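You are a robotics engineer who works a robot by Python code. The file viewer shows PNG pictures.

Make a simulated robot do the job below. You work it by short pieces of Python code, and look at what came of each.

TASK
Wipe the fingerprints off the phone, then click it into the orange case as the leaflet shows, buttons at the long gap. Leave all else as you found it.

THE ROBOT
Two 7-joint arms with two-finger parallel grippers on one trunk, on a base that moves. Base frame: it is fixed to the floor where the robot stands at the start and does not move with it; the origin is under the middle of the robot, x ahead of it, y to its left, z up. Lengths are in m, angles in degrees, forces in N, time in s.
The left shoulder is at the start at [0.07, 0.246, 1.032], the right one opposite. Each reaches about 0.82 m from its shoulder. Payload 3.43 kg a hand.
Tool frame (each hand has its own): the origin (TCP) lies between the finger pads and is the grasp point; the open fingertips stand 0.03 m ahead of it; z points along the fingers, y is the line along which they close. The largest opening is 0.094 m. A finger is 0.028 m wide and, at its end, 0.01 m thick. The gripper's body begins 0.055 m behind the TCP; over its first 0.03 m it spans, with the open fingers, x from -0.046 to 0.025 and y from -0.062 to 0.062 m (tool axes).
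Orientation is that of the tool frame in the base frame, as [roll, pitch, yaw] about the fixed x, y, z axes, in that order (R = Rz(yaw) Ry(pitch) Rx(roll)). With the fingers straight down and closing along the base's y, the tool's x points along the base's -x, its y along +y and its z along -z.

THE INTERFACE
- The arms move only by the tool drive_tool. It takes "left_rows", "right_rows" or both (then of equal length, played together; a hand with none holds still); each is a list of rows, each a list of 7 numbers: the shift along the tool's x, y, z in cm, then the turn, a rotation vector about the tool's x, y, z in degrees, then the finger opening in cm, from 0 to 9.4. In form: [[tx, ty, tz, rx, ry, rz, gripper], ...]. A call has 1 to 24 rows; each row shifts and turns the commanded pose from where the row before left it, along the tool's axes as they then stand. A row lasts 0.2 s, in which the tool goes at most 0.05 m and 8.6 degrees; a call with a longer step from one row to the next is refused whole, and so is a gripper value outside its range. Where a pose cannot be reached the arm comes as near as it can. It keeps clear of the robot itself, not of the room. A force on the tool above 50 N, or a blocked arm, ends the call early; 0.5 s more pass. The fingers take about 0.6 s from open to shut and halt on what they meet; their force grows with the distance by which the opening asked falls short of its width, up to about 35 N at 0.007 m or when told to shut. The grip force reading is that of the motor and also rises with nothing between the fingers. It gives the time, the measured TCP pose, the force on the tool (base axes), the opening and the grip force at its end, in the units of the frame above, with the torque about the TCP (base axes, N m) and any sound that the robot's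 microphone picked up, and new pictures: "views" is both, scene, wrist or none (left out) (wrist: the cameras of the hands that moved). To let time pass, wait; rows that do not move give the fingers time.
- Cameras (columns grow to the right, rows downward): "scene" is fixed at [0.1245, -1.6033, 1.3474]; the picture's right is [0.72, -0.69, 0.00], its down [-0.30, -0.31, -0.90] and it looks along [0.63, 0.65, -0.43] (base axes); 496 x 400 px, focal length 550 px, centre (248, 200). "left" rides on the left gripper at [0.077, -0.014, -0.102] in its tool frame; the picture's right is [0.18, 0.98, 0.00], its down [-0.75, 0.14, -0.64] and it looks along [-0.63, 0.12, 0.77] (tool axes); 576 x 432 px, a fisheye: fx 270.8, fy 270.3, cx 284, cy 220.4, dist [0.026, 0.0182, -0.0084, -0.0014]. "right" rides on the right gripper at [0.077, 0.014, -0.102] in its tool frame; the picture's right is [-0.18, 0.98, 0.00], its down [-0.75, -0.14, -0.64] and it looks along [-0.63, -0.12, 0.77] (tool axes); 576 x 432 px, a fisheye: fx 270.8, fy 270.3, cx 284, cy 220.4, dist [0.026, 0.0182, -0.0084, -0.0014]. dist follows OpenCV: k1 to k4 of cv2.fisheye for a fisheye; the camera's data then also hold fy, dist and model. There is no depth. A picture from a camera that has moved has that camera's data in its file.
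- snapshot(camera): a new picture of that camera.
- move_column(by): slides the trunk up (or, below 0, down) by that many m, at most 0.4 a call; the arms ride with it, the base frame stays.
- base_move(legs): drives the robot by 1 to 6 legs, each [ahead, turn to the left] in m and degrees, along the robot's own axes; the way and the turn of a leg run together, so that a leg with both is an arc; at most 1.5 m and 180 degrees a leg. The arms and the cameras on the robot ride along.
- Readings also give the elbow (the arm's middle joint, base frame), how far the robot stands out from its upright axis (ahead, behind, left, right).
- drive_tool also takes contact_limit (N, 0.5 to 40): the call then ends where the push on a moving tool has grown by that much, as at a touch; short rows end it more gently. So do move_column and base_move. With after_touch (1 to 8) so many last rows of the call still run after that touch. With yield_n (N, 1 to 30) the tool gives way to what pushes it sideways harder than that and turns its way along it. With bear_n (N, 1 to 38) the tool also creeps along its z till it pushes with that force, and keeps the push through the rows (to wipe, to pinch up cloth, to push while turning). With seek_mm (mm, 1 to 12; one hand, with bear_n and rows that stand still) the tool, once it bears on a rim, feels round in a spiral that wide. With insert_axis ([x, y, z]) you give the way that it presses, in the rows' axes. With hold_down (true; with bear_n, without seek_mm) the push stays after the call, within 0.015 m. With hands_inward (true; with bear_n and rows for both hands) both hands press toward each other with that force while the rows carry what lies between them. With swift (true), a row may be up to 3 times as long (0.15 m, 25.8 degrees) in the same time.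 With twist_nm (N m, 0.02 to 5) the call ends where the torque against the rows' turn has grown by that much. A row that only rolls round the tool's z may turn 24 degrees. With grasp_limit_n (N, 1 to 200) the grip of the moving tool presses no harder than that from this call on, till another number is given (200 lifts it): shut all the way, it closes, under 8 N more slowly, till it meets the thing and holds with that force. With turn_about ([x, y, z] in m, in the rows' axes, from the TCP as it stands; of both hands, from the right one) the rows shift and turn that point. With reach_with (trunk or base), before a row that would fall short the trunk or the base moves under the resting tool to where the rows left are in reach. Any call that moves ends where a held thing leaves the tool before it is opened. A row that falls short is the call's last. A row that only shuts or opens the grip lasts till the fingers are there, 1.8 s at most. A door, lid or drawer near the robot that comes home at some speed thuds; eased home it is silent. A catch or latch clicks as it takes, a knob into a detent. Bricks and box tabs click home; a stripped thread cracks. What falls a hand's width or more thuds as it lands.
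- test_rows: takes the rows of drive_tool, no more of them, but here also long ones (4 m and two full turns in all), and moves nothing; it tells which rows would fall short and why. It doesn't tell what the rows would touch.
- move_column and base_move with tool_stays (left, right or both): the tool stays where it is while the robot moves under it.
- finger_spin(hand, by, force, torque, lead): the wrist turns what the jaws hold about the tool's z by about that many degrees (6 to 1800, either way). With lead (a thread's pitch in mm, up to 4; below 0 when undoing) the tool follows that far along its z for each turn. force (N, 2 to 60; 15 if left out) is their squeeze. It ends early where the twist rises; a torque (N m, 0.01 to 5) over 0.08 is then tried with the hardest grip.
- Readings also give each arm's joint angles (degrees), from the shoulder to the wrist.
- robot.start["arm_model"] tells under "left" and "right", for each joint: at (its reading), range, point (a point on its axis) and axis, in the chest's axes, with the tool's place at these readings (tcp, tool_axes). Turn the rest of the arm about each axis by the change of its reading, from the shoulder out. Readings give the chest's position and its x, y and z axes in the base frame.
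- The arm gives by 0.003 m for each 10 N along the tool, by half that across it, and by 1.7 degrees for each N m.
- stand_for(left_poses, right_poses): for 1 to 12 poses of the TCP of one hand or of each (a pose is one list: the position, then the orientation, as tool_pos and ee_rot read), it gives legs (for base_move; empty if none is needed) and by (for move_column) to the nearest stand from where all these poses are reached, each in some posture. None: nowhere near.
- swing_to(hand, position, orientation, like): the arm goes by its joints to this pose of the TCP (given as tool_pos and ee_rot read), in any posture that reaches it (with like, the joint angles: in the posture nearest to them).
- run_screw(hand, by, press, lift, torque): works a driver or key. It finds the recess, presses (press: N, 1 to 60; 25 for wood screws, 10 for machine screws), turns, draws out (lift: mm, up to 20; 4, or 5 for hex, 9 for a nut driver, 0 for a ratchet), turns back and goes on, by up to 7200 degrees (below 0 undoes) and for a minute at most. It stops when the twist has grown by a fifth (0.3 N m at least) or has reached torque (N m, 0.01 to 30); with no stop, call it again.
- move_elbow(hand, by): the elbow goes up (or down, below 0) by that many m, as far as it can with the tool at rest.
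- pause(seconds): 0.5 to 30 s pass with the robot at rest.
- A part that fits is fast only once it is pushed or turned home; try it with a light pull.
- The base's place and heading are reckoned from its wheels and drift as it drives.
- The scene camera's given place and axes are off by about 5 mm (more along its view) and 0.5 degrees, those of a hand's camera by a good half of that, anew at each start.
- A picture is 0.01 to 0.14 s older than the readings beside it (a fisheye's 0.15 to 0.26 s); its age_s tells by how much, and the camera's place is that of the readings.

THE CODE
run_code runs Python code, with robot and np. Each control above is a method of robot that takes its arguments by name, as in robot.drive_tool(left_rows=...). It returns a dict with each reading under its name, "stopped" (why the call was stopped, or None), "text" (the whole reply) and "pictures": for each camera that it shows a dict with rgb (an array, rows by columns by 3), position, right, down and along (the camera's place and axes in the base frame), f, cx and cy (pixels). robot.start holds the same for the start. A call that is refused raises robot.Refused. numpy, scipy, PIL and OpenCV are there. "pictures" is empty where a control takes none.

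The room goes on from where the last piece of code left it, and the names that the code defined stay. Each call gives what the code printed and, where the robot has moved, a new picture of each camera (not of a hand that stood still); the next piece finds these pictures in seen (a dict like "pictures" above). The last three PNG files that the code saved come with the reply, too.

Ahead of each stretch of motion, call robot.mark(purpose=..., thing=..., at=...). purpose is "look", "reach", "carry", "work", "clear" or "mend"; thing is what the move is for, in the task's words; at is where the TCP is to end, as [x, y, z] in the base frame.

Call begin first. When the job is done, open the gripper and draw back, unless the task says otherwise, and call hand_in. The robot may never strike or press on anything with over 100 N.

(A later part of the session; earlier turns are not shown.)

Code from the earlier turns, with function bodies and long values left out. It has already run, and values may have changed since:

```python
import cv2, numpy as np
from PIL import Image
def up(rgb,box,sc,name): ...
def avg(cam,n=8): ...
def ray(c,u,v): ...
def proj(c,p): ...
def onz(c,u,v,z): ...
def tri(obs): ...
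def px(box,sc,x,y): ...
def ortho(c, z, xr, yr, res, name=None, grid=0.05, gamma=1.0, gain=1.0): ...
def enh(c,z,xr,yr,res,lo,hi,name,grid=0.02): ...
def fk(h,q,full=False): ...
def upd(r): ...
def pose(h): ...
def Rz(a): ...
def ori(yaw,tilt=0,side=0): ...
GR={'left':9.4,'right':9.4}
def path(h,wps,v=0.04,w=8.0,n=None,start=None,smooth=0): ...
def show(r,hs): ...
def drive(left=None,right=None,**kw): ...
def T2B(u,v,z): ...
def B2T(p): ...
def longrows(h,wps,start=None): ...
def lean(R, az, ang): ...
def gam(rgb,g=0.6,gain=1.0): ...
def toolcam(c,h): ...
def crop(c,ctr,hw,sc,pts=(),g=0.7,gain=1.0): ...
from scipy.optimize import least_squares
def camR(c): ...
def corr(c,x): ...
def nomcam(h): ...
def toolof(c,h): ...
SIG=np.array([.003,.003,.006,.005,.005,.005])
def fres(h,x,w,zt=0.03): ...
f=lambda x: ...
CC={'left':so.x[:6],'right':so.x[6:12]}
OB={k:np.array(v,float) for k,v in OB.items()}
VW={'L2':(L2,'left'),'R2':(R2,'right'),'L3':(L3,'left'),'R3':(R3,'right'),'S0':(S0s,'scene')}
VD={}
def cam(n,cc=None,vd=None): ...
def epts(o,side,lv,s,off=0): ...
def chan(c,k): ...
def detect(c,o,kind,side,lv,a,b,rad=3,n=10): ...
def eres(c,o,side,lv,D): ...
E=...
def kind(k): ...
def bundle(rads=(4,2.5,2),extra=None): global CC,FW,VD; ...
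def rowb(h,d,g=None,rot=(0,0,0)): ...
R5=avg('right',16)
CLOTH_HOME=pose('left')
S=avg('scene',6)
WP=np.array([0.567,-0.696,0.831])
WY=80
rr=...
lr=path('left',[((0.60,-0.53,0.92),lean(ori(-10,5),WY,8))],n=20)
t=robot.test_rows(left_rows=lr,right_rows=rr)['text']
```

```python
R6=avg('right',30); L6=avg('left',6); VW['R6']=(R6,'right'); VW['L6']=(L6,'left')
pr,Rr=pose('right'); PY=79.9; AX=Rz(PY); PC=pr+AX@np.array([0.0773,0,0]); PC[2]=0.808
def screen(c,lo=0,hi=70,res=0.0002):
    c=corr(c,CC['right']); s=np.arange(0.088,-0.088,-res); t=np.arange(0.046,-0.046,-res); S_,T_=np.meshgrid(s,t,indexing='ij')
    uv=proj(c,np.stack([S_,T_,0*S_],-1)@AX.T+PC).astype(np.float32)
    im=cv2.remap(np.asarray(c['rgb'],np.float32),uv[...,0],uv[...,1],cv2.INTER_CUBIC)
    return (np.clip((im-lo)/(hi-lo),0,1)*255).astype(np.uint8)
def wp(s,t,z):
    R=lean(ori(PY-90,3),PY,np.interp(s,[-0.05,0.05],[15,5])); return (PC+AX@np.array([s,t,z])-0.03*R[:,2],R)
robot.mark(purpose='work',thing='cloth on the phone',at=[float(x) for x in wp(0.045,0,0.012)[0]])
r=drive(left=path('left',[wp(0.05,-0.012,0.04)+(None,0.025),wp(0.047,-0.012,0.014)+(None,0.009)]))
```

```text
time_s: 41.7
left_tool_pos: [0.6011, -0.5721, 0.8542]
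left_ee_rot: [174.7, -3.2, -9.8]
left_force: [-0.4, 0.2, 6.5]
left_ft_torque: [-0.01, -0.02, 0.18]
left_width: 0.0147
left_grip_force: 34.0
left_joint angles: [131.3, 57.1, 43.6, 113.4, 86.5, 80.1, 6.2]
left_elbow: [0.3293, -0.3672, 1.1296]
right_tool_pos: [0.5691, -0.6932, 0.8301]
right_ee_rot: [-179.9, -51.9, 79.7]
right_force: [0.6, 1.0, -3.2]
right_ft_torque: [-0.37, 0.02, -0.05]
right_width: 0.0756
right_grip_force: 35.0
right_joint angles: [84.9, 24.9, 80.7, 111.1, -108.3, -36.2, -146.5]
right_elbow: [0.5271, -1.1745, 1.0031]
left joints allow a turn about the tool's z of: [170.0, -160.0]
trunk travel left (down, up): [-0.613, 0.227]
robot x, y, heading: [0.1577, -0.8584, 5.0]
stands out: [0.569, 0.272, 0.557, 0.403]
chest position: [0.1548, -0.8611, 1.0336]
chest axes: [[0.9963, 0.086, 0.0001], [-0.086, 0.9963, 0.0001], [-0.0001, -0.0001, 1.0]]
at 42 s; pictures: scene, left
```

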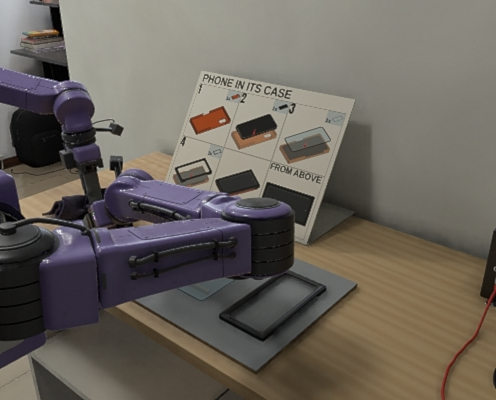

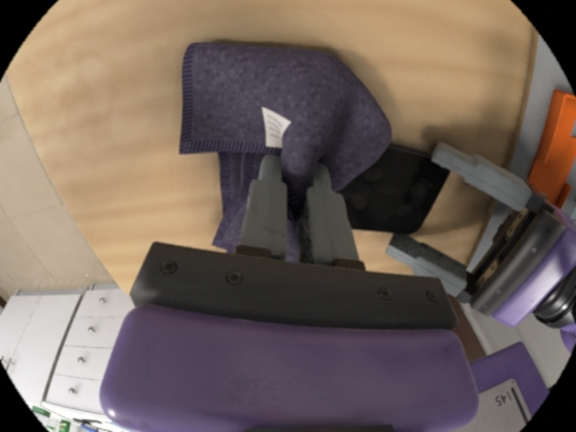

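```python
def tipst():
    p,R=pose('left'); return AX.T@(p+0.03*R[:,2]-PC)
z=tipst()[2]; print(tipst())
rows=path('left',[wp(-0.044,-0.012,z)+(None,0.014),wp(-0.05,0,z)+(None,0.008)])
t=robot.test_rows(left_rows=rows)['text']; print(t)
if t.startswith('every'):
    r=drive(left=rows,bear_n=6); print(tipst())
    c=avg('right',4); up(gam(c['rgb'],0.7),(0,0,576,432),1.6,'a.png')
```

```text
[ 0.045  -0.0112  0.0164]
every row is in reach
time_s: 44.0
left_tool_pos: [0.5745, -0.6549, 0.8597]
left_ee_rot: [165.7, -3.1, -9.3]
left_force: [3.5, 5.8, 2.2]
left_ft_torque: [0.35, -0.19, 0.25]
left_width: 0.0147
left_grip_force: 34.1
left_joint angles: [126.6, 54.2, 51.1, 119.1, 94.0, 73.3, 16.9]
left_elbow: [0.3438, -0.3741, 1.13]
right_tool_pos: [0.5696, -0.695, 0.8302]
right_ee_rot: [-179.7, -51.9, 79.2]
right_force: [-3.5, -6.1, -3.0]
right_ft_torque: [-0.09, 0.05, -0.14]
right_width: 0.0756
right_grip_force: 35.1
right_joint angles: [84.8, 25.3, 80.8, 111.6, -108.8, -36.4, -145.7]
right_elbow: [0.5268, -1.1725, 1.004]
left joints allow a turn about the tool's z of: [180.0, -190.0]
trunk travel left (down, up): [-0.613, 0.227]
robot x, y, heading: [0.1577, -0.8584, 5.0]
stands out: [0.541, 0.272, 0.545, 0.405]
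chest position: [0.1549, -0.861, 1.0334]
chest axes: [[0.9963, 0.086, -0.0001], [-0.086, 0.9963, 0.0], [0.0001, 0.0, 1.0]]
[-0.0458  0.0005  0.0227]
at 44 s; pictures: scene, left, a.png
```

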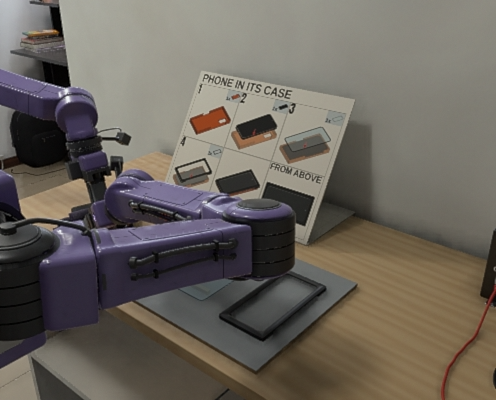

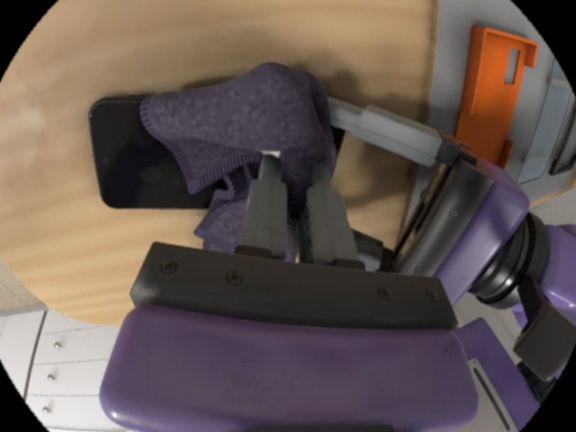

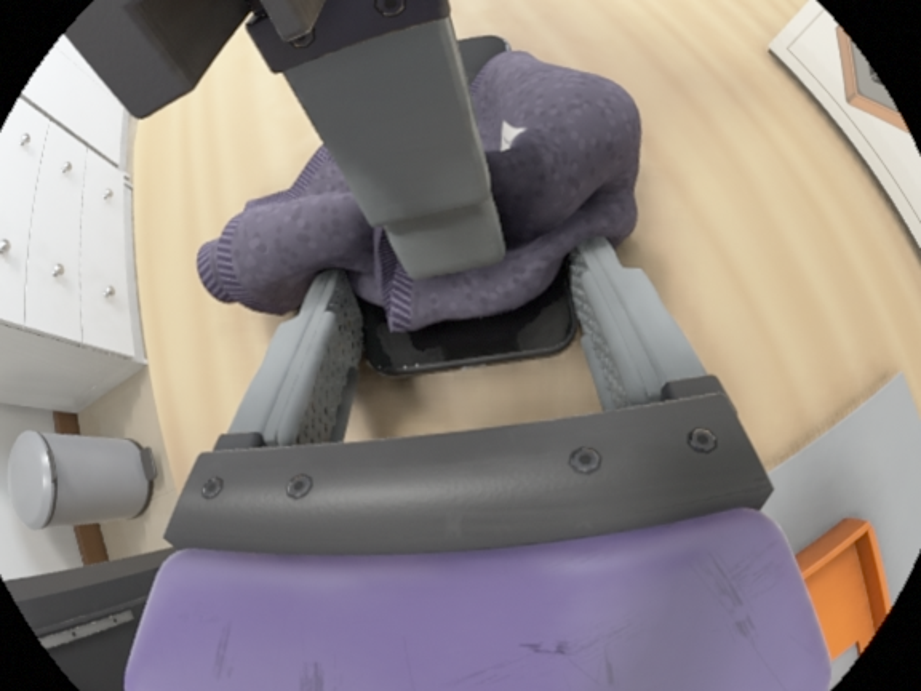

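```python
rows=path('left',[wp(-0.046,0.012,0.019)+(None,0.006),wp(0.045,0.013,0.016)+(None,0.014),wp(0.052,0,0.016)+(None,0.008)])
r=drive(left=rows,bear_n=6); print(tipst())
c=avg('right',30); up(gam(c['rgb'],0.7),(0,0,576,432),1.6,'a.png')
Image.fromarray(np.hstack([screen(R6),screen(c)])).save('b.png')
```

```text
time_s: 46.7
left_tool_pos: [0.5881, -0.5674, 0.8518]
left_ee_rot: [173.2, -2.6, -10.5]
left_force: [-4.3, -1.7, 9.8]
left_ft_torque: [-0.37, 0.16, -0.03]
left_width: 0.0146
left_grip_force: 34.0
left_joint angles: [131.9, 59.9, 43.1, 115.1, 86.4, 80.9, 4.5]
left_elbow: [0.3139, -0.358, 1.1272]
right_tool_pos: [0.5698, -0.6938, 0.8311]
right_ee_rot: [-179.9, -52.0, 79.7]
right_force: [1.5, 2.7, -4.8]
right_ft_torque: [-0.1, 0.02, 0.0]
right_width: 0.0756
right_grip_force: 34.9
right_joint angles: [84.9, 24.8, 80.7, 111.0, -108.4, -36.1, -146.4]
right_elbow: [0.5262, -1.1716, 1.003]
left joints allow a turn about the tool's z of: [170.0, -160.0]
trunk travel left (down, up): [-0.613, 0.227]
robot x, y, heading: [0.1577, -0.8584, 5.0]
stands out: [0.559, 0.272, 0.565, 0.403]
chest position: [0.155, -0.8612, 1.0328]
chest axes: [[0.9963, 0.0862, 0.0006], [-0.0862, 0.9963, 0.0001], [-0.0006, -0.0001, 1.0]]
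[0.0466 0.0028 0.014 ]
at 47 s; pictures: scene, left, a.png, b.png
```

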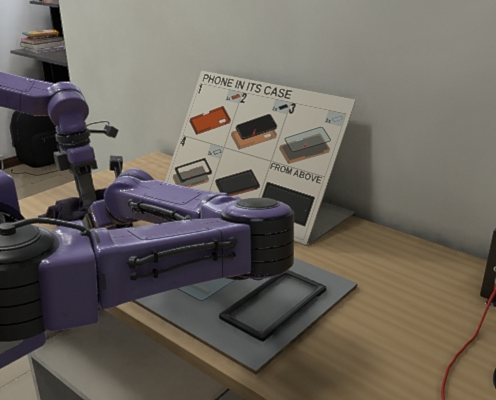

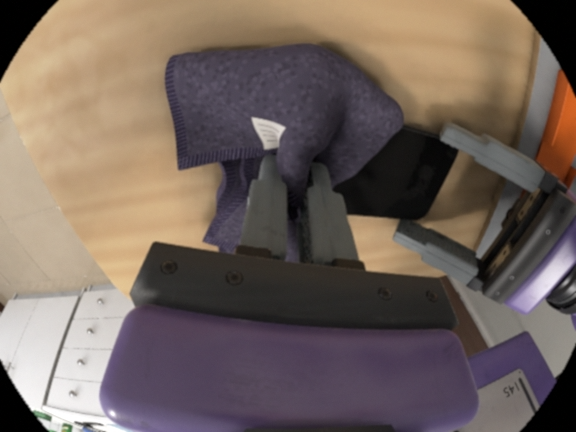

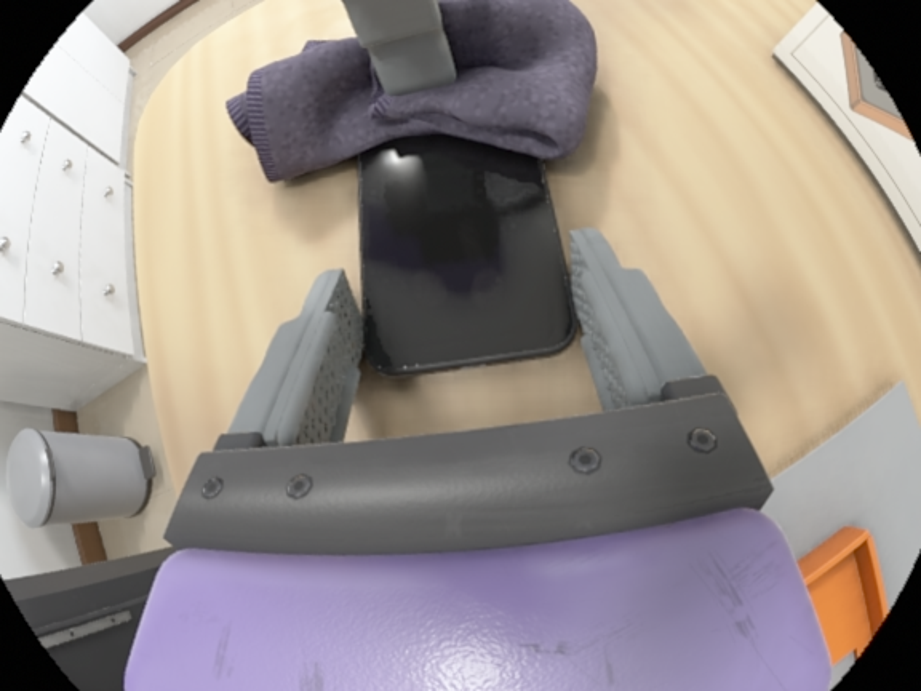

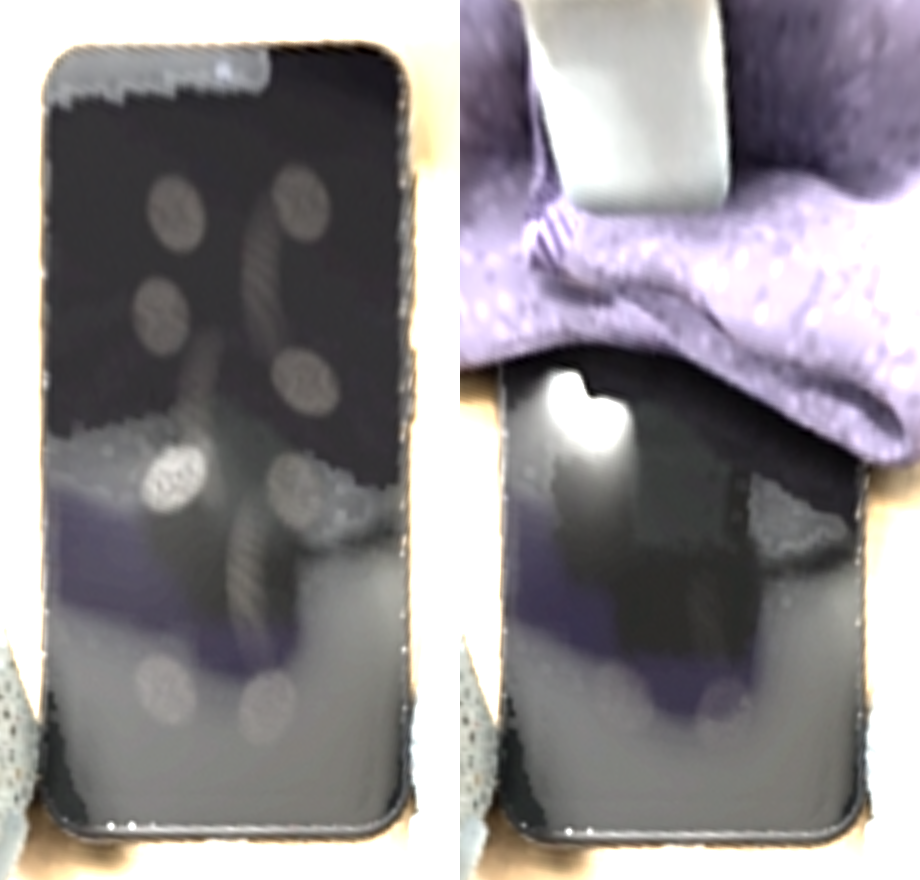

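```python
C1=c
def wp(s,t,z):
    R=lean(ori(PY-90,3),PY,np.interp(s,[-0.055,-0.02,0.05],[10.5,4,3])); return (PC+AX@np.array([s,t,z])-0.03*R[:,2],R)
z=0.014
pts=[(-0.04,-0.008),(-0.054,-0.011),(-0.056,0.001),(-0.054,0.014),(-0.04,0.015),(-0.032,0.003),(-0.04,-0.011),(-0.054,-0.012),(-0.056,0.001),(-0.054,0.014),(-0.04,0.014),(0.035,0.008)]
rows=path('left',[wp(s,t,z)+(None,0.0165) for s,t in pts])
t=robot.test_rows(left_rows=rows)['text']; print(len(rows),t)
if t.startswith('every'):
    r=drive(left=rows,bear_n=9); print(tipst())
    c=avg('right',30); up(gam(c['rgb'],0.7),(0,0,576,432),1.6,'a.png')
    Image.fromarray(np.hstack([screen(C1),screen(c)])).save('b.png')
```

```text
21 every row is in reach
time_s: 51.6
left_tool_pos: [0.5819, -0.5807, 0.8514]
left_ee_rot: [176.8, -3.3, -9.8]
left_force: [-0.9, -3.5, 10.2]
left_ft_torque: [-0.44, 0.1, -0.01]
left_width: 0.0146
left_grip_force: 33.5
left_joint angles: [132.9, 57.9, 43.0, 118.4, 83.1, 80.7, 10.9]
left_elbow: [0.3218, -0.3653, 1.1337]
right_tool_pos: [0.5687, -0.6943, 0.8306]
right_ee_rot: [-179.9, -52.0, 80.0]
right_force: [-1.2, 3.2, -4.4]
right_ft_torque: [-0.21, 0.09, 0.1]
right_width: 0.0756
right_grip_force: 34.8
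right_joint angles: [84.9, 24.7, 80.6, 111.0, -108.1, -36.0, -146.8]
right_elbow: [0.5262, -1.1716, 1.003]
left joints allow a turn about the tool's z of: [180.0, -160.0]
trunk travel left (down, up): [-0.613, 0.227]
robot x, y, heading: [0.1577, -0.8584, 5.0]
stands out: [0.548, 0.272, 0.559, 0.402]
chest position: [0.155, -0.8614, 1.0328]
chest axes: [[0.9963, 0.0861, 0.0007], [-0.0861, 0.9963, 0.0003], [-0.0006, -0.0003, 1.0]]
[0.0343 0.0062 0.0135]
at 52 s; pictures: scene, left, a.png, b.png
```

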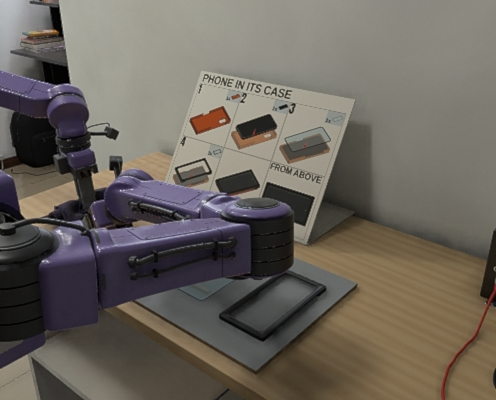

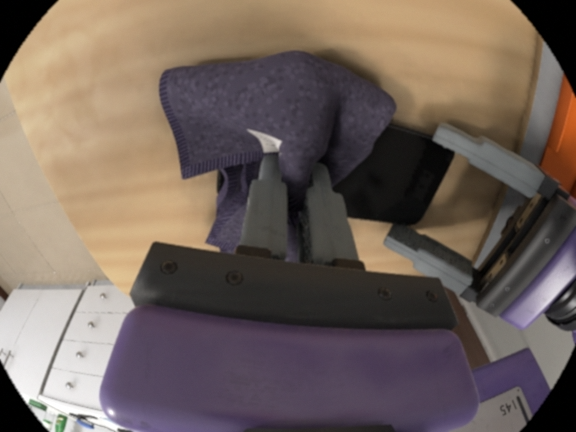

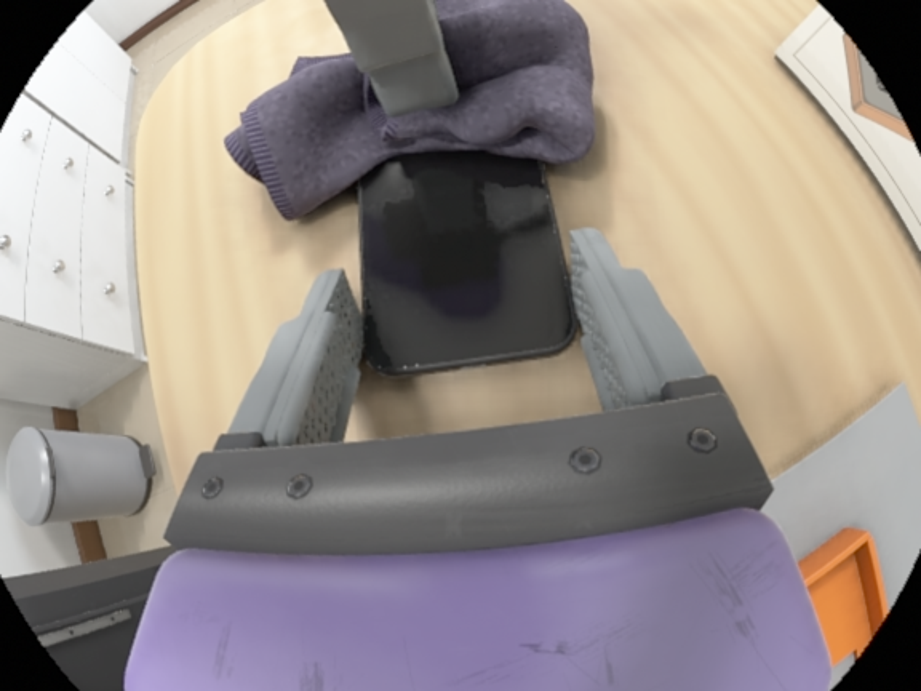

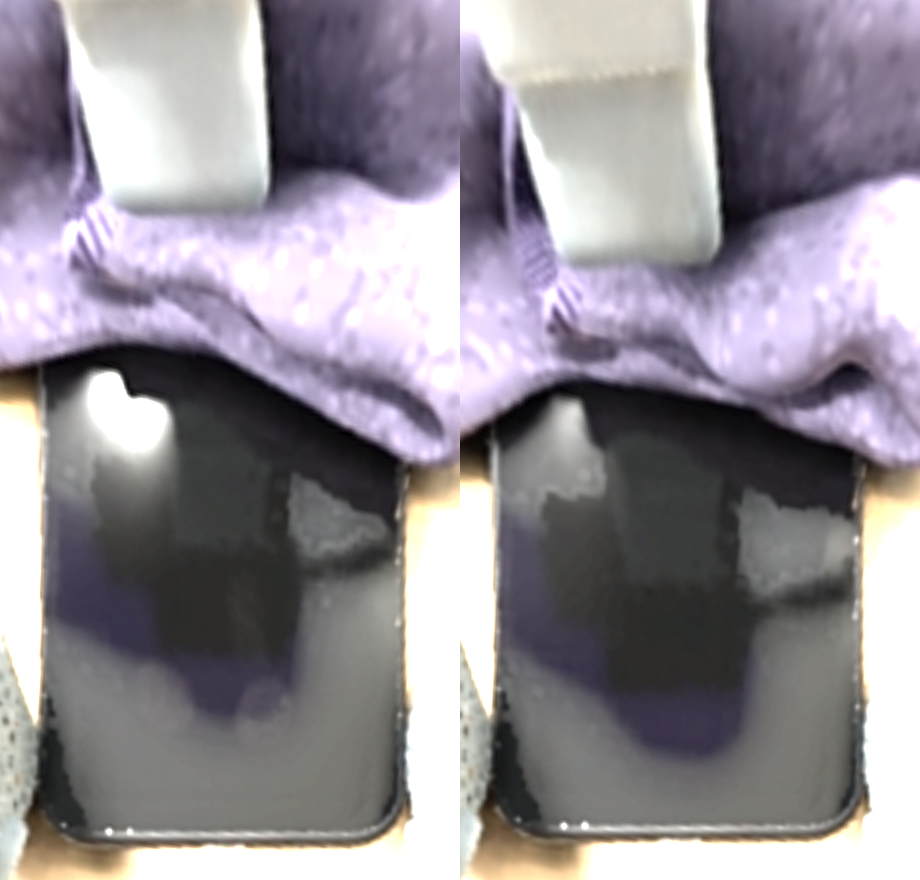

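```python
C2=c; z=0.0135
pts=[(0.056,0.012),(0.062,0),(0.056,-0.012),(0.024,-0.012),(0.018,0),(0.024,0.013),(0.056,0.012),(0.062,0),(0.056,-0.012),(0.035,-0.008),(0.06,0.0)]
rows=path('left',[wp(s,t,z)+(None,0.0175) for s,t in pts])
r=robot.drive_tool(left_rows=rows,bear_n=8); upd(r); print(r['stopped'],r['left_force'],tipst())
robot.mark(purpose='carry',thing='cloth',at=[float(x) for x in CLOTH_HOME[0]])
r=drive(left=path('left',[((0.615,-0.525,0.92),lean(ori(-8,5),80,3),None,0.022)]))
c=avg('right',50); C3=c
Image.fromarray(np.hstack([screen(R6,0,45),screen(c,0,45)])).save('b.png')
```

```text
None [1.1, -2.0, 6.6] [0.0601 0.0004 0.0142]
time_s: 57.0
left_tool_pos: [0.6147, -0.5225, 0.9179]
left_ee_rot: [178.2, -4.8, -7.6]
left_force: [-0.4, 0.3, -0.9]
left_ft_torque: [-0.13, 0.02, -0.09]
left_width: 0.0145
left_grip_force: 33.3
left_joint angles: [140.9, 59.4, 41.8, 108.6, 84.6, 90.9, -2.4]
left_elbow: [0.3035, -0.3604, 1.1479]
right_tool_pos: [0.569, -0.6931, 0.8312]
right_ee_rot: [-179.9, -52.3, 79.8]
right_force: [-0.2, 0.8, 0.0]
right_ft_torque: [0.01, 0.01, 0.0]
right_width: 0.0756
right_grip_force: 35.3
right_joint angles: [84.8, 25.1, 80.8, 111.3, -108.7, -35.8, -146.5]
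right_elbow: [0.5271, -1.1744, 1.0046]
left joints allow a turn about the tool's z of: [170.0, -170.0]
trunk travel left (down, up): [-0.613, 0.227]
robot x, y, heading: [0.1577, -0.8584, 5.0]
stands out: [0.582, 0.272, 0.564, 0.404]
chest position: [0.1551, -0.8608, 1.0334]
chest axes: [[0.9963, 0.086, -0.0002], [-0.086, 0.9963, -0.0002], [0.0002, 0.0002, 1.0]]
at 57 s; pictures: scene, left, b.png
```

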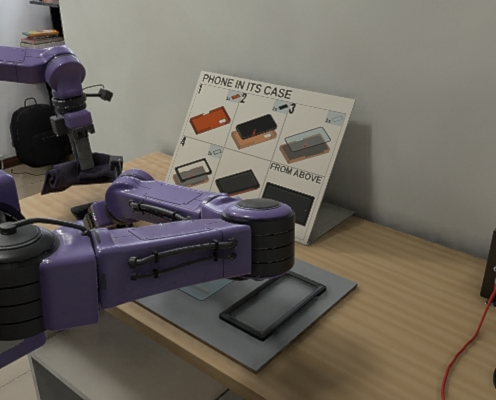

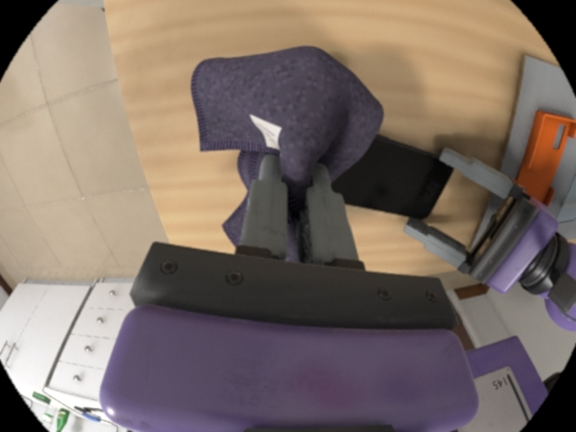

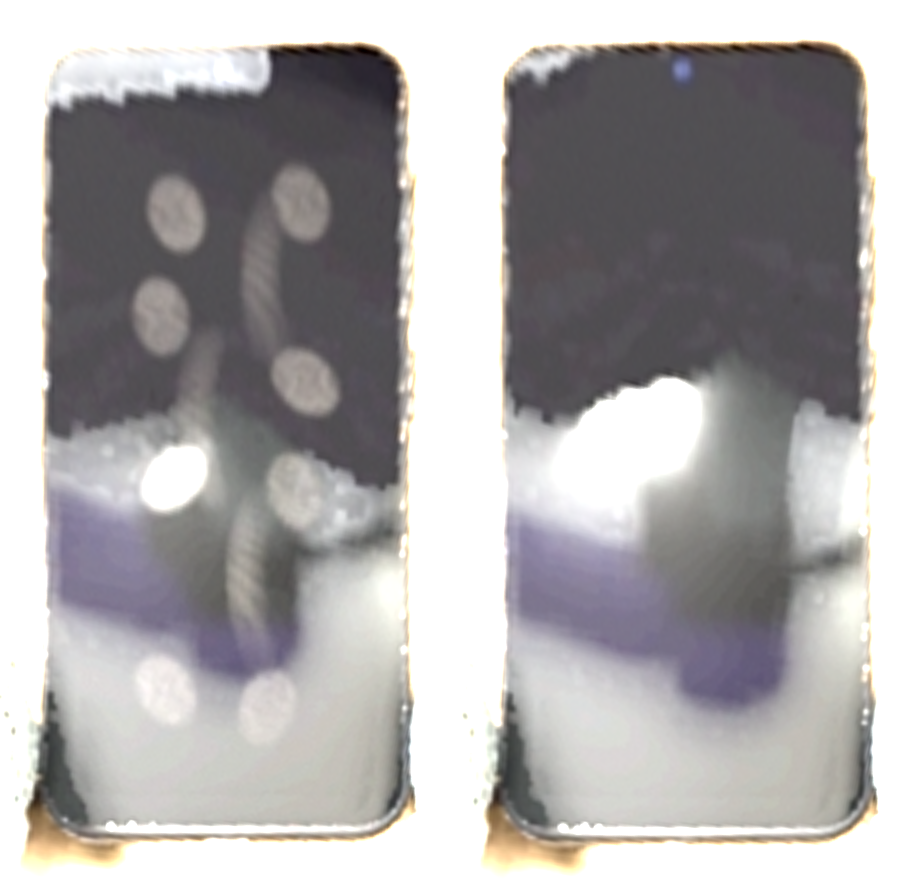

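```python
def hp(c,k=40):
    c=corr(c,CC['right']); res=0.0002; s=np.arange(0.088,-0.088,-res); t=np.arange(0.04,-0.04,-res); S_,T_=np.meshgrid(s,t,indexing='ij')
    uv=proj(c,np.stack([S_,T_,0*S_],-1)@AX.T+PC).astype(np.float32)
    im=cv2.remap(np.minimum(np.asarray(c['rgb'],np.float32).mean(2),70),uv[...,0],uv[...,1],cv2.INTER_CUBIC)
    return np.clip(128+k*(im-cv2.GaussianBlur(im,(0,0),14)),0,255).astype(np.uint8)
C3=avg('right',100)
Image.fromarray(np.hstack([hp(R6),hp(C2,80),hp(C3,80)])).save('b.png')
```

```text
at 57 s; pictures: b.png
```

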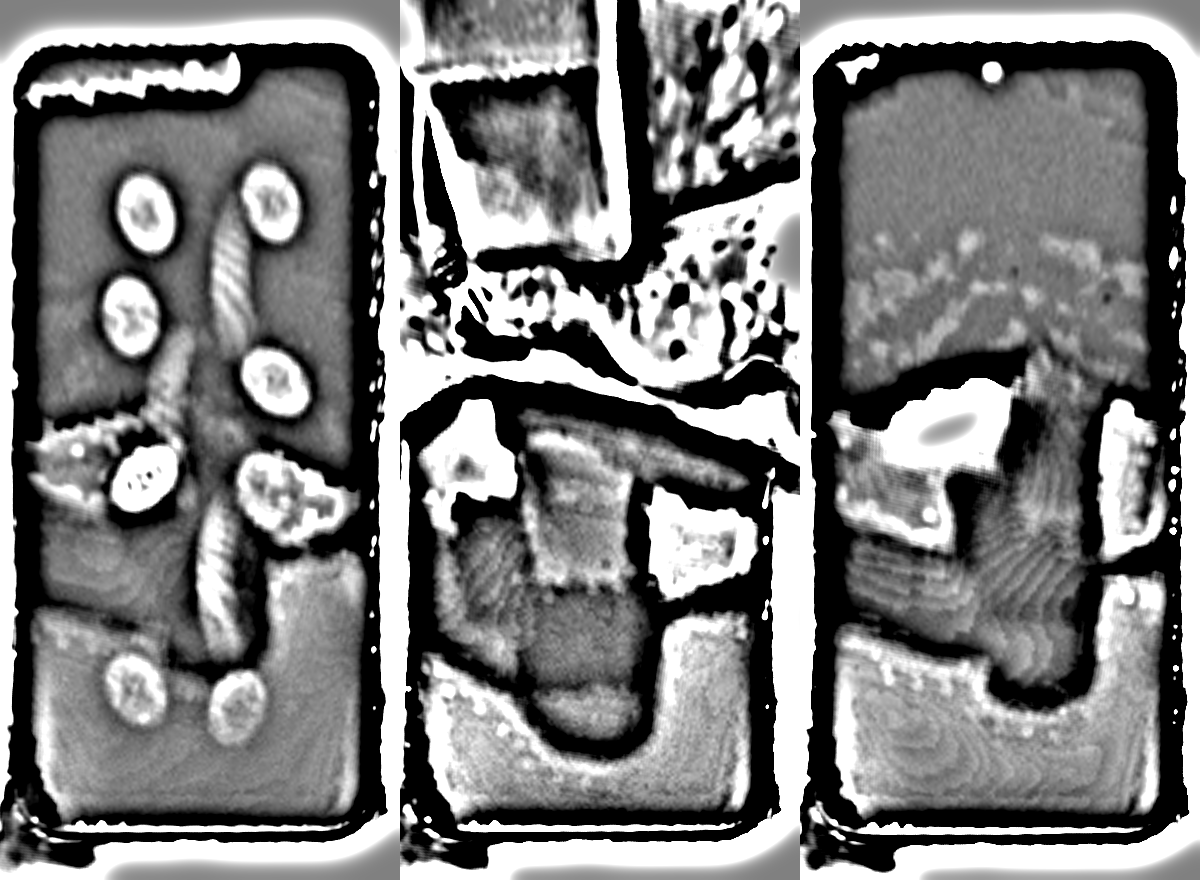

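```python
rows=path('left',[((0.75,-0.497,0.925),ori(0,10)),((0.826,-0.505,0.895),ori(3,14),None,0.03),((0.8375,-0.509,0.846),ori(3,14),None,0.015)],smooth=2)
r=drive(left=rows)
C4=avg('right',50); VW['R7']=(C4,'right')
Image.fromarray(np.hstack([screen(C4,0,90),np.repeat(hp(C4,60)[...,None],3,2)])).save('b.png')
```

```text
time_s: 59.6
left_tool_pos: [0.8376, -0.5086, 0.8467]
left_ee_rot: [-179.8, -13.7, 3.1]
left_force: [0.0, 1.8, 1.7]
left_ft_torque: [-0.07, 0.0, -0.27]
left_width: 0.0142
left_grip_force: 33.2
left_joint angles: [104.5, 25.3, 53.7, 46.7, 95.6, 76.8, -8.4]
left_elbow: [0.4612, -0.4853, 1.0831]
right_tool_pos: [0.5688, -0.6943, 0.8298]
right_ee_rot: [-179.9, -52.3, 79.8]
right_force: [0.2, 0.7, -0.2]
right_ft_torque: [0.03, 0.02, -0.03]
right_width: 0.0756
right_grip_force: 34.8
right_joint angles: [84.7, 25.1, 80.8, 111.2, -108.8, -35.8, -146.5]
right_elbow: [0.5271, -1.1744, 1.0046]
left joints allow a turn about the tool's z of: [160.0, -180.0]
trunk travel left (down, up): [-0.613, 0.227]
robot x, y, heading: [0.1577, -0.8584, 5.0]
stands out: [0.785, 0.272, 0.422, 0.404]
chest position: [0.1548, -0.861, 1.0335]
chest axes: [[0.9963, 0.0861, 0.0001], [-0.0861, 0.9963, 0.0], [-0.0001, 0.0, 1.0]]
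at 60 s; pictures: scene, left, b.png
```

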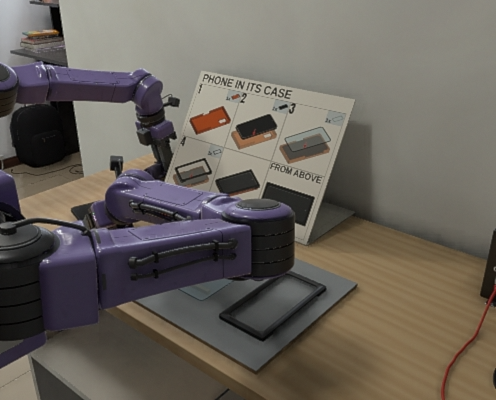

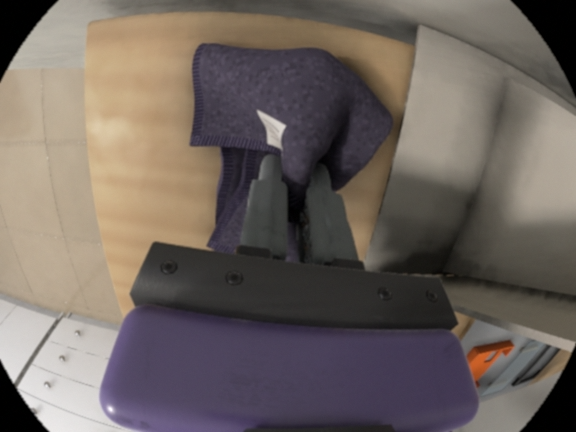

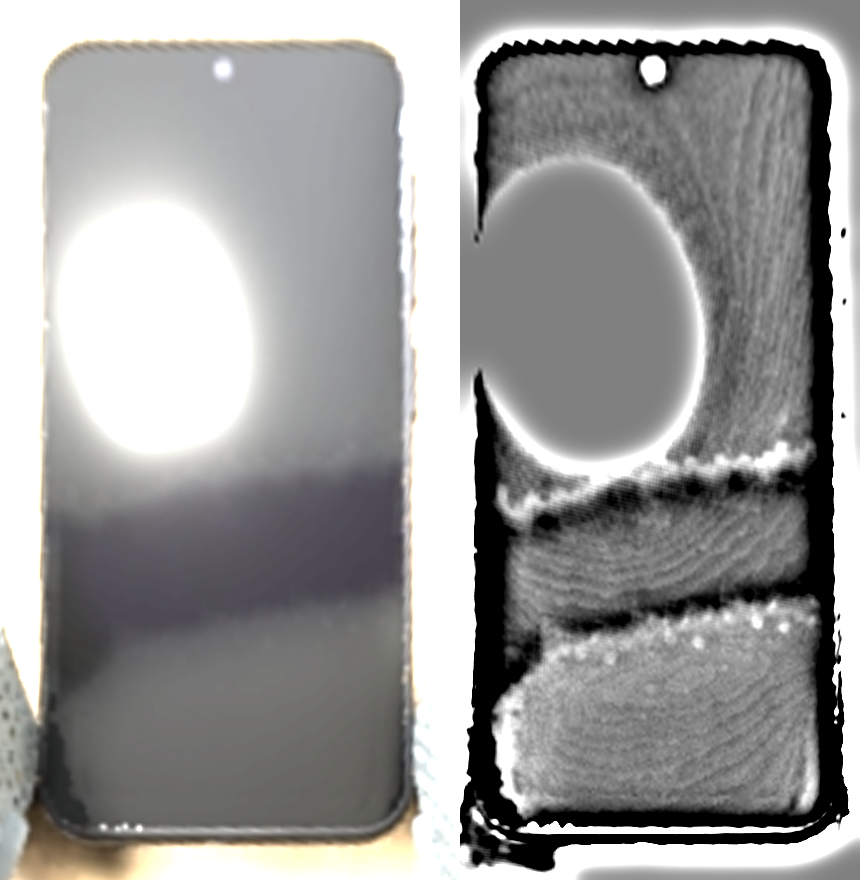

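```python
robot.mark(purpose='clear',thing='cloth',at=[0.76,-0.48,0.93])
r=upd(robot.drive_tool(left_rows=[[0,0,0,0,0,0,5.8]],right_rows=[[0,0,0,0,0,0,9.0]])); GR['left']=5.8; GR['right']=9.0
lr=path('left',[((0.826,-0.507,0.895),ori(3,14)),((0.77,-0.48,0.935),ori(3,20))],n=9,smooth=1)
rr=path('right',[(PC+AX@np.array([-0.05,0,0.036]),ori(PY,34)),(PC+AX@np.array([-0.01,0,0.035]),ori(PY,7)),(PC+AX@np.array([0,0,0.028]),ori(PY,0))],n=9,smooth=1)
t=robot.test_rows(left_rows=lr,right_rows=rr)['text']; print(t)
if t.startswith('every'):
    robot.mark(purpose='reach',thing='phone',at=[float(PC[0]),float(PC[1]),0.8315])
    r=drive(left=lr,right=rr)
    R8=avg('right',12); VW['R8']=(R8,'right'); L8=avg('left',8); VW['L8']=(L8,'left')
    ortho(cam('R8'),0.807,(0.5,0.67),(-0.72,-0.51),0.0002,'b.png',gamma=0.6,grid=0.02)
    ortho(L8,0.80,(0.66,1.02),(-0.7,-0.3),0.0004,'a.png',gamma=0.7,grid=0.02)
```

```text
every row is in reach
time_s: 63.3
left_tool_pos: [0.7679, -0.4805, 0.9326]
left_ee_rot: [-179.9, -20.0, 3.3]
left_force: [-0.2, 0.5, -0.1]
left_ft_torque: [-0.01, -0.02, -0.02]
left_width: 0.0586
left_grip_force: 0.0
left_joint angles: [125.0, 44.9, 50.0, 78.5, 87.1, 75.4, 2.8]
left_elbow: [0.378, -0.4025, 1.1439]
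right_tool_pos: [0.5842, -0.6174, 0.837]
right_ee_rot: [180.0, 0.2, 80.0]
right_force: [-0.4, -0.7, -0.3]
right_ft_torque: [0.03, 0.02, -0.02]
right_width: 0.0904
right_grip_force: 0.0
right_joint angles: [93.6, -23.0, 84.1, 50.9, -50.0, -104.6, -148.7]
right_elbow: [0.4882, -0.9377, 1.0441]
left joints allow a turn about the tool's z of: [170.0, -170.0]
right joints allow a turn about the tool's z of: [40.0, -30.0]
trunk travel left (down, up): [-0.613, 0.227]
robot x, y, heading: [0.1577, -0.8584, 5.0]
stands out: [0.704, 0.272, 0.511, 0.318]
chest position: [0.1551, -0.8613, 1.0308]
chest axes: [[0.9963, 0.086, -0.0003], [-0.086, 0.9963, 0.0001], [0.0003, -0.0001, 1.0]]
at 63 s; pictures: scene, right, left, b.png, a.png
```

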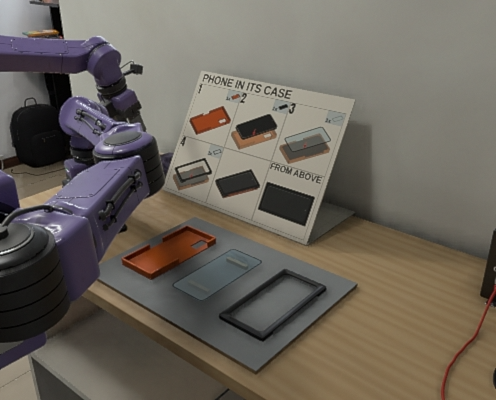

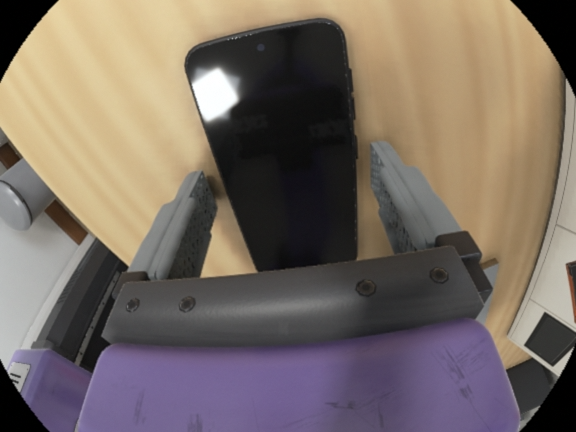

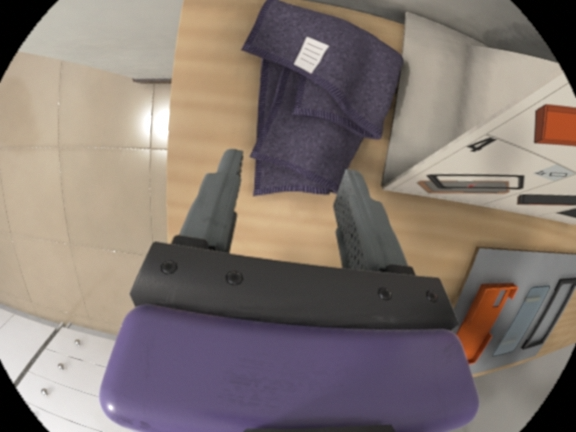

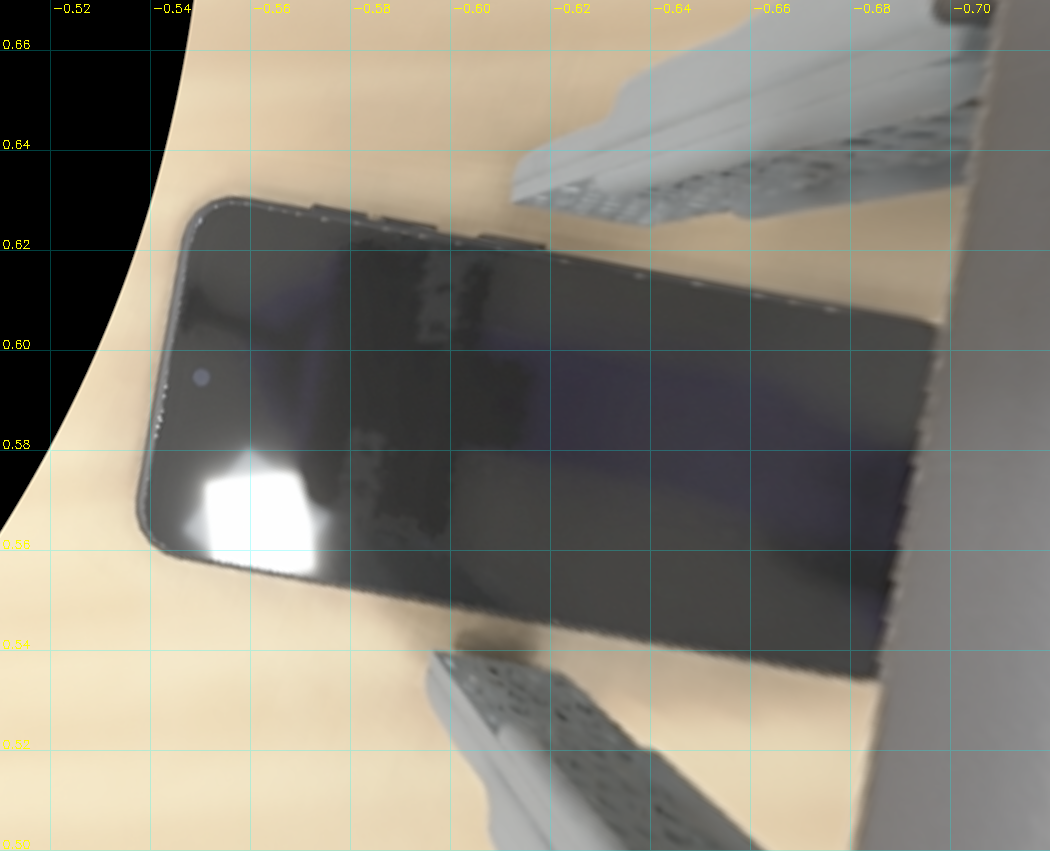

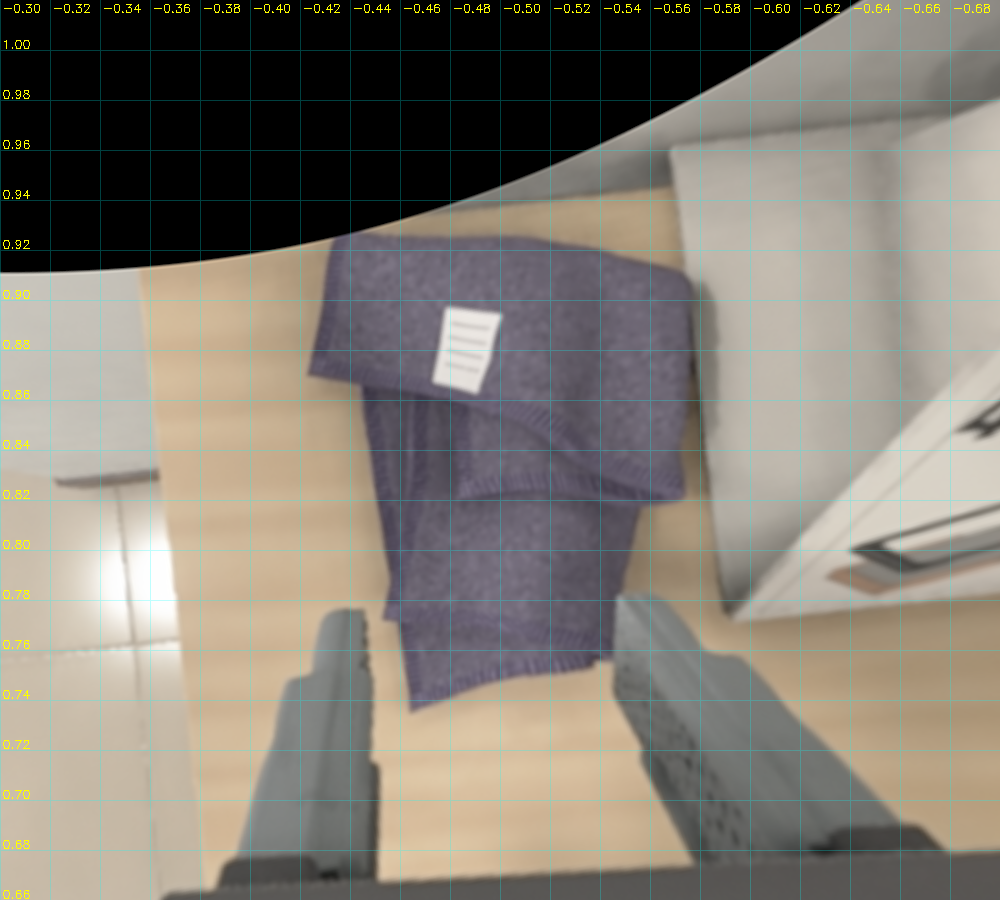

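```python
OB['phone2']=np.array([0.582,-0.620,79.6,0.161,0.0756,0.807,0.7997])
E+=[('R4','phone','l',-0.001,-.065,.065),('R4','phone','r',-0.001,-.065,0),('R4','phone','f',-0.0005,-.025,.025),
('R7','phone2','l',-0.001,-.04,.065),('R7','phone2','r',-0.001,-.035,0),('R7','phone2','f',-0.0005,-.025,.025),('R7','phone2','n','b',-.025,.01),
('R8','phone2','l',-0.001,-.065,.02),('R8','phone2','r',-0.001,-.065,0),('R8','phone2','f',-0.001,-.025,.025),
('L8','mat','f','t',-0.15,0.19),('L8','mat','l','t',0.03,0.13),('L8','case','l','b',-.05,.078),('L8','case','f','b',-.035,.035),('L8','case','r','t',-.078,-.025),
('R7','case','f','t',-.035,.035),('R7','case','l','b',.03,.078),('R7','mat','l','t',0.06,0.13)]
def extra(ob,cc,vd): return np.r_[(ob['phone'][3:]-ob['phone2'][3:])/np.array([1e-4,1e-4,3e-4,3e-4]),(ob['phone'][4]-0.0757)/0.0003,(ob['phone'][6]-0.8007)/0.0005]
bundle((3,2),extra)
print(toolof(R8,'right')[0])
```

```text
mat [ 0.6217 -0.9752  6.8152  0.2807  0.4005  0.8049  0.8   ]
case [ 0.608  -0.852   6.9057  0.1647  0.0814  0.8176  0.805 ]
glass [ 0.6213 -0.9761  6.6658  0.1597  0.0734  0.8141  0.811 ]
frame [ 0.6371 -1.0996  6.6449  0.1762  0.0903  0.8122  0.8056]
phone [ 0.9128 -1.1232  1.9222  0.1627  0.0759  0.8059  0.8003]
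phone2 [ 0.5821 -0.6213 79.9849  0.1627  0.076   0.806   0.8003]
{'left': array([-0.0029, -0.0017, -0.0049, -0.0043, -0.0038, -0.0081]), 'right': array([-0.0014, -0.0013,  0.0063,  0.0015, -0.004 , -0.0061]), 'scene': array([ 0.0094,  0.0045,  0.0099,  0.003 , -0.0084, -0.0017])} 0.013452786669335652
{'L2': array([ 0.9,  0.2, -0.2, -0.1,  0.3, -1.9]), 'R2': array([ 0.2, -0.3, -0.2,  0.7, -0.4,  0.6]), 'L3': array([-0.2,  0.3,  0.1, -0.6, -0.8,  2.6]), 'R3': array([ 0.2,  0. , -0.7,  0.4, -0.2, -1. ]), 'R4': array([-0.3,  0.5,  0.7, -1.1, -0.5, -0.3]), 'R5': array([ 0., -0., -0.,  0.,  0., -0.]), 'R6': array([ 0.,  0.,  0., -0., -0.,  0.]), 'L6': array([-0.,  0.,  0.,  0., -0.,  0.]), 'R7': array([ 0.5,  1. ,  0.7, -1. ,  1.4,  0.9]), 'R8': array([ 0.3,  0.5, -0.9, -0.5,  0.6, -0.3]), 'L8': array([ 0.1, -0.1, -0. , -0.2,  0.8,  0.2])}
('R3', 'mat', 'l', 't', 0.03, 0.13) 10 0.11 0.53
('L3', 'mat', 'l', 't', 0.06, 0.13) 8 -0.19 0.51
('L2', 'case', 'r', 't', -0.078, -0.025) 10 -0.69 0.2
('R3', 'case', 'f', 'b', -0.035, 0.035) 10 -0.49 0.18
('S0', 'case', 'n', 'b', -0.035, 0.035) 10 0.44 0.09
('R7', 'phone2', 'f', -0.0005, -0.025, 0.025) 0 9.0 0.0
('R7', 'phone2', 'n', 'b', -0.025, 0.01) 8 -0.09 1.24
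('R7', 'case', 'f', 't', -0.035, 0.035) 10 0.1 0.59
('R7', 'case', 'l', 'b', 0.03, 0.078) 3 -0.58 0.48
[ 0.5827 -0.6172  0.8378]
at 63 s; pictures: none, as the robot has not moved
```

```python
for k in OB:
    if len(OB[k])==7: OB[k]=np.r_[OB[k],0.0]
def epts(o,side,lv,s,off=0):
    s=np.asarray(s,float); L=o[3]/2+off; W=o[4]/2+off; z=o[5] if lv=='t' else o[6] if lv=='b' else o[5]+lv
    a,b={'f':(L+0*s,s),'n':(-L+0*s,s),'l':(s,W+0*s),'r':(s,-W+0*s)}[side]
    return np.stack([a,b,a*o[7]],1)@Rz(o[2]).T+np.array([o[0],o[1],z])
def chan(c,k):
    im=np.asarray(c['rgb'],float)
    return {'mat':im[...,0]-im[...,2],'case':im[...,2]-0.55*im[...,0]}.get(k,im.mean(2))
def bundle(rads=(4,2.5,2),extra=None,verbose=True):
    global CC,VD,FW
    for rad in rads:
        Ds=[detect(cam(e[0]),OB[e[1]],kind(e[1]),*e[2:],rad=rad) for e in E]
        ks=list(OB); vs=[v for v in VW if VW[v][1]!='scene' and any(e[0]==v for e in E)]
        x0=np.r_[CC['left'],CC['right'],CC['scene'],0.0134,np.concatenate([OB[k] for k in ks]),np.concatenate([VD.get(v,np.zeros(6)) for v in vs])]
        def un(x):
            n=19+8*len(ks)
            return {'left':x[:6],'right':x[6:12],'scene':x[12:18]},x[18],{k:x[19+8*i:27+8*i] for i,k in enumerate(ks)},{v:x[n+6*i:n+6*i+6] for i,v in enumerate(vs)}
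        def f(x):
            cc,w,ob,vd=un(x); cs={v:cam(v,cc,vd) for v in VW}
            r=[eres(cs[e[0]],ob[e[1]],e[2],e[3],D)/0.6 for e,D in zip(E,Ds) if len(D)]
            r+=[fres('left',cc['left'],w)/0.4,fres('right',cc['right'],w)/0.4,cc['left']/SIG,cc['right']/SIG,cc['scene']/0.05]
            r+=[vd[v]/np.array([.0006]*3+[.002]*3) for v in vs]+[(ob[k]-OB[k])/np.array([.02,.02,10,.02,.02,.02,.02,.1]) for k in ks]
            r+=[np.array([ob['case'][6]-ob['mat'][5],ob['frame'][6]-ob['mat'][5]])/0.0004,np.array([ob[k][7]/(0.03 if kind(k)=='phone' else 0.0005) for k in ks])]
            if extra: r+=[extra(ob,cc,vd)]
            return np.concatenate(r)
        so=least_squares(f,x0,loss='soft_l1',x_scale='jac',max_nfev=8); CC,FW,ob,VD=un(so.x); OB.update(ob)
    for k in OB: print(k,OB[k])
    print(CC,FW); print({v:np.round(VD[v]*1000,1).tolist() for v in VD})
    for e,D in zip(E,Ds):
        r=eres(cam(e[0]),OB[e[1]],e[2],e[3],D) if len(D) else np.array([9])
        if abs(r.mean())>0.4 or r.std()>0.4 or len(D)<6: print(e,len(D),round(r.mean(),2),round(r.std(),2))
E=[e for e in E if e[:3] not in[('R7','phone2','n'),('R7','case','l')]]
OB['phone'][7]=OB['phone2'][7]=0.012
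def extra(ob,cc,vd): return np.r_[(ob['phone'][3:]-ob['phone2'][3:])/np.array([1e-4,1e-4,3e-4,3e-4,2e-3]),(ob['phone'][4]-0.0757)/0.0005,(ob['phone'][6]-0.08*ob['phone'][7]-0.8007)/0.0005]
bundle((4,2),extra)
```

```text
mat [ 0.6217 -0.9752  6.7717  0.2814  0.4004  0.8051  0.8    -0.0002]
case [ 0.6074 -0.8507  6.6986  0.1692  0.0835  0.8174  0.8064  0.0001]
glass [ 0.6214 -0.9761  6.6693  0.1599  0.0734  0.8146  0.811   0.    ]
frame [ 0.6371 -1.0995  6.6407  0.1761  0.0902  0.8127  0.8059  0.    ]
phone [ 0.9125 -1.1231  1.8476  0.1613  0.0756  0.8067  0.8008  0.005 ]
phone2 [ 0.5818 -0.6199 79.7835  0.1613  0.0756  0.8067  0.8008  0.0052]
{'left': array([-0.0028, -0.0015, -0.0048, -0.0027, -0.0044, -0.0079]), 'right': array([-0.0012, -0.0014,  0.0063,  0.0009, -0.0057, -0.0053]), 'scene': array([ 0.0101,  0.0027,  0.0077,  0.0019, -0.0095, -0.0023])} 0.013458606258354301
{'L2': [0.9, 0.1, -0.2, -1.6, 0.2, -2.8], 'R2': [0.3, -0.2, -0.6, 0.7, -0.4, 0.7], 'L3': [-0.0, 0.3, -0.0, -0.9, 0.2, 2.5], 'R3': [0.0, -0.2, -0.4, 1.3, -0.0, -0.4], 'R4': [-0.5, 0.2, 0.7, -0.6, -0.8, -0.3], 'R7': [0.3, 1.5, 0.8, -5.0, 0.5, 0.4], 'R8': [-0.3, 0.1, -1.3, 0.0, -0.4, -0.3], 'L8': [0.6, -0.2, 0.0, 1.5, 1.0, 1.1]}
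('R3', 'mat', 'l', 't', 0.03, 0.13) 10 0.3 0.53
('L3', 'mat', 'l', 't', 0.06, 0.13) 8 -0.09 0.49
('L2', 'case', 'f', 't', -0.035, 0.035) 10 -0.6 0.14
('R4', 'phone', 'l', -0.001, -0.065, 0.065) 10 -0.08 0.62
('L8', 'case', 'f', 'b', -0.035, 0.035) 10 0.42 0.2
('R7', 'case', 'f', 't', -0.035, 0.035) 10 0.31 1.06
at 63 s; pictures: none, as the robot has not moved
```

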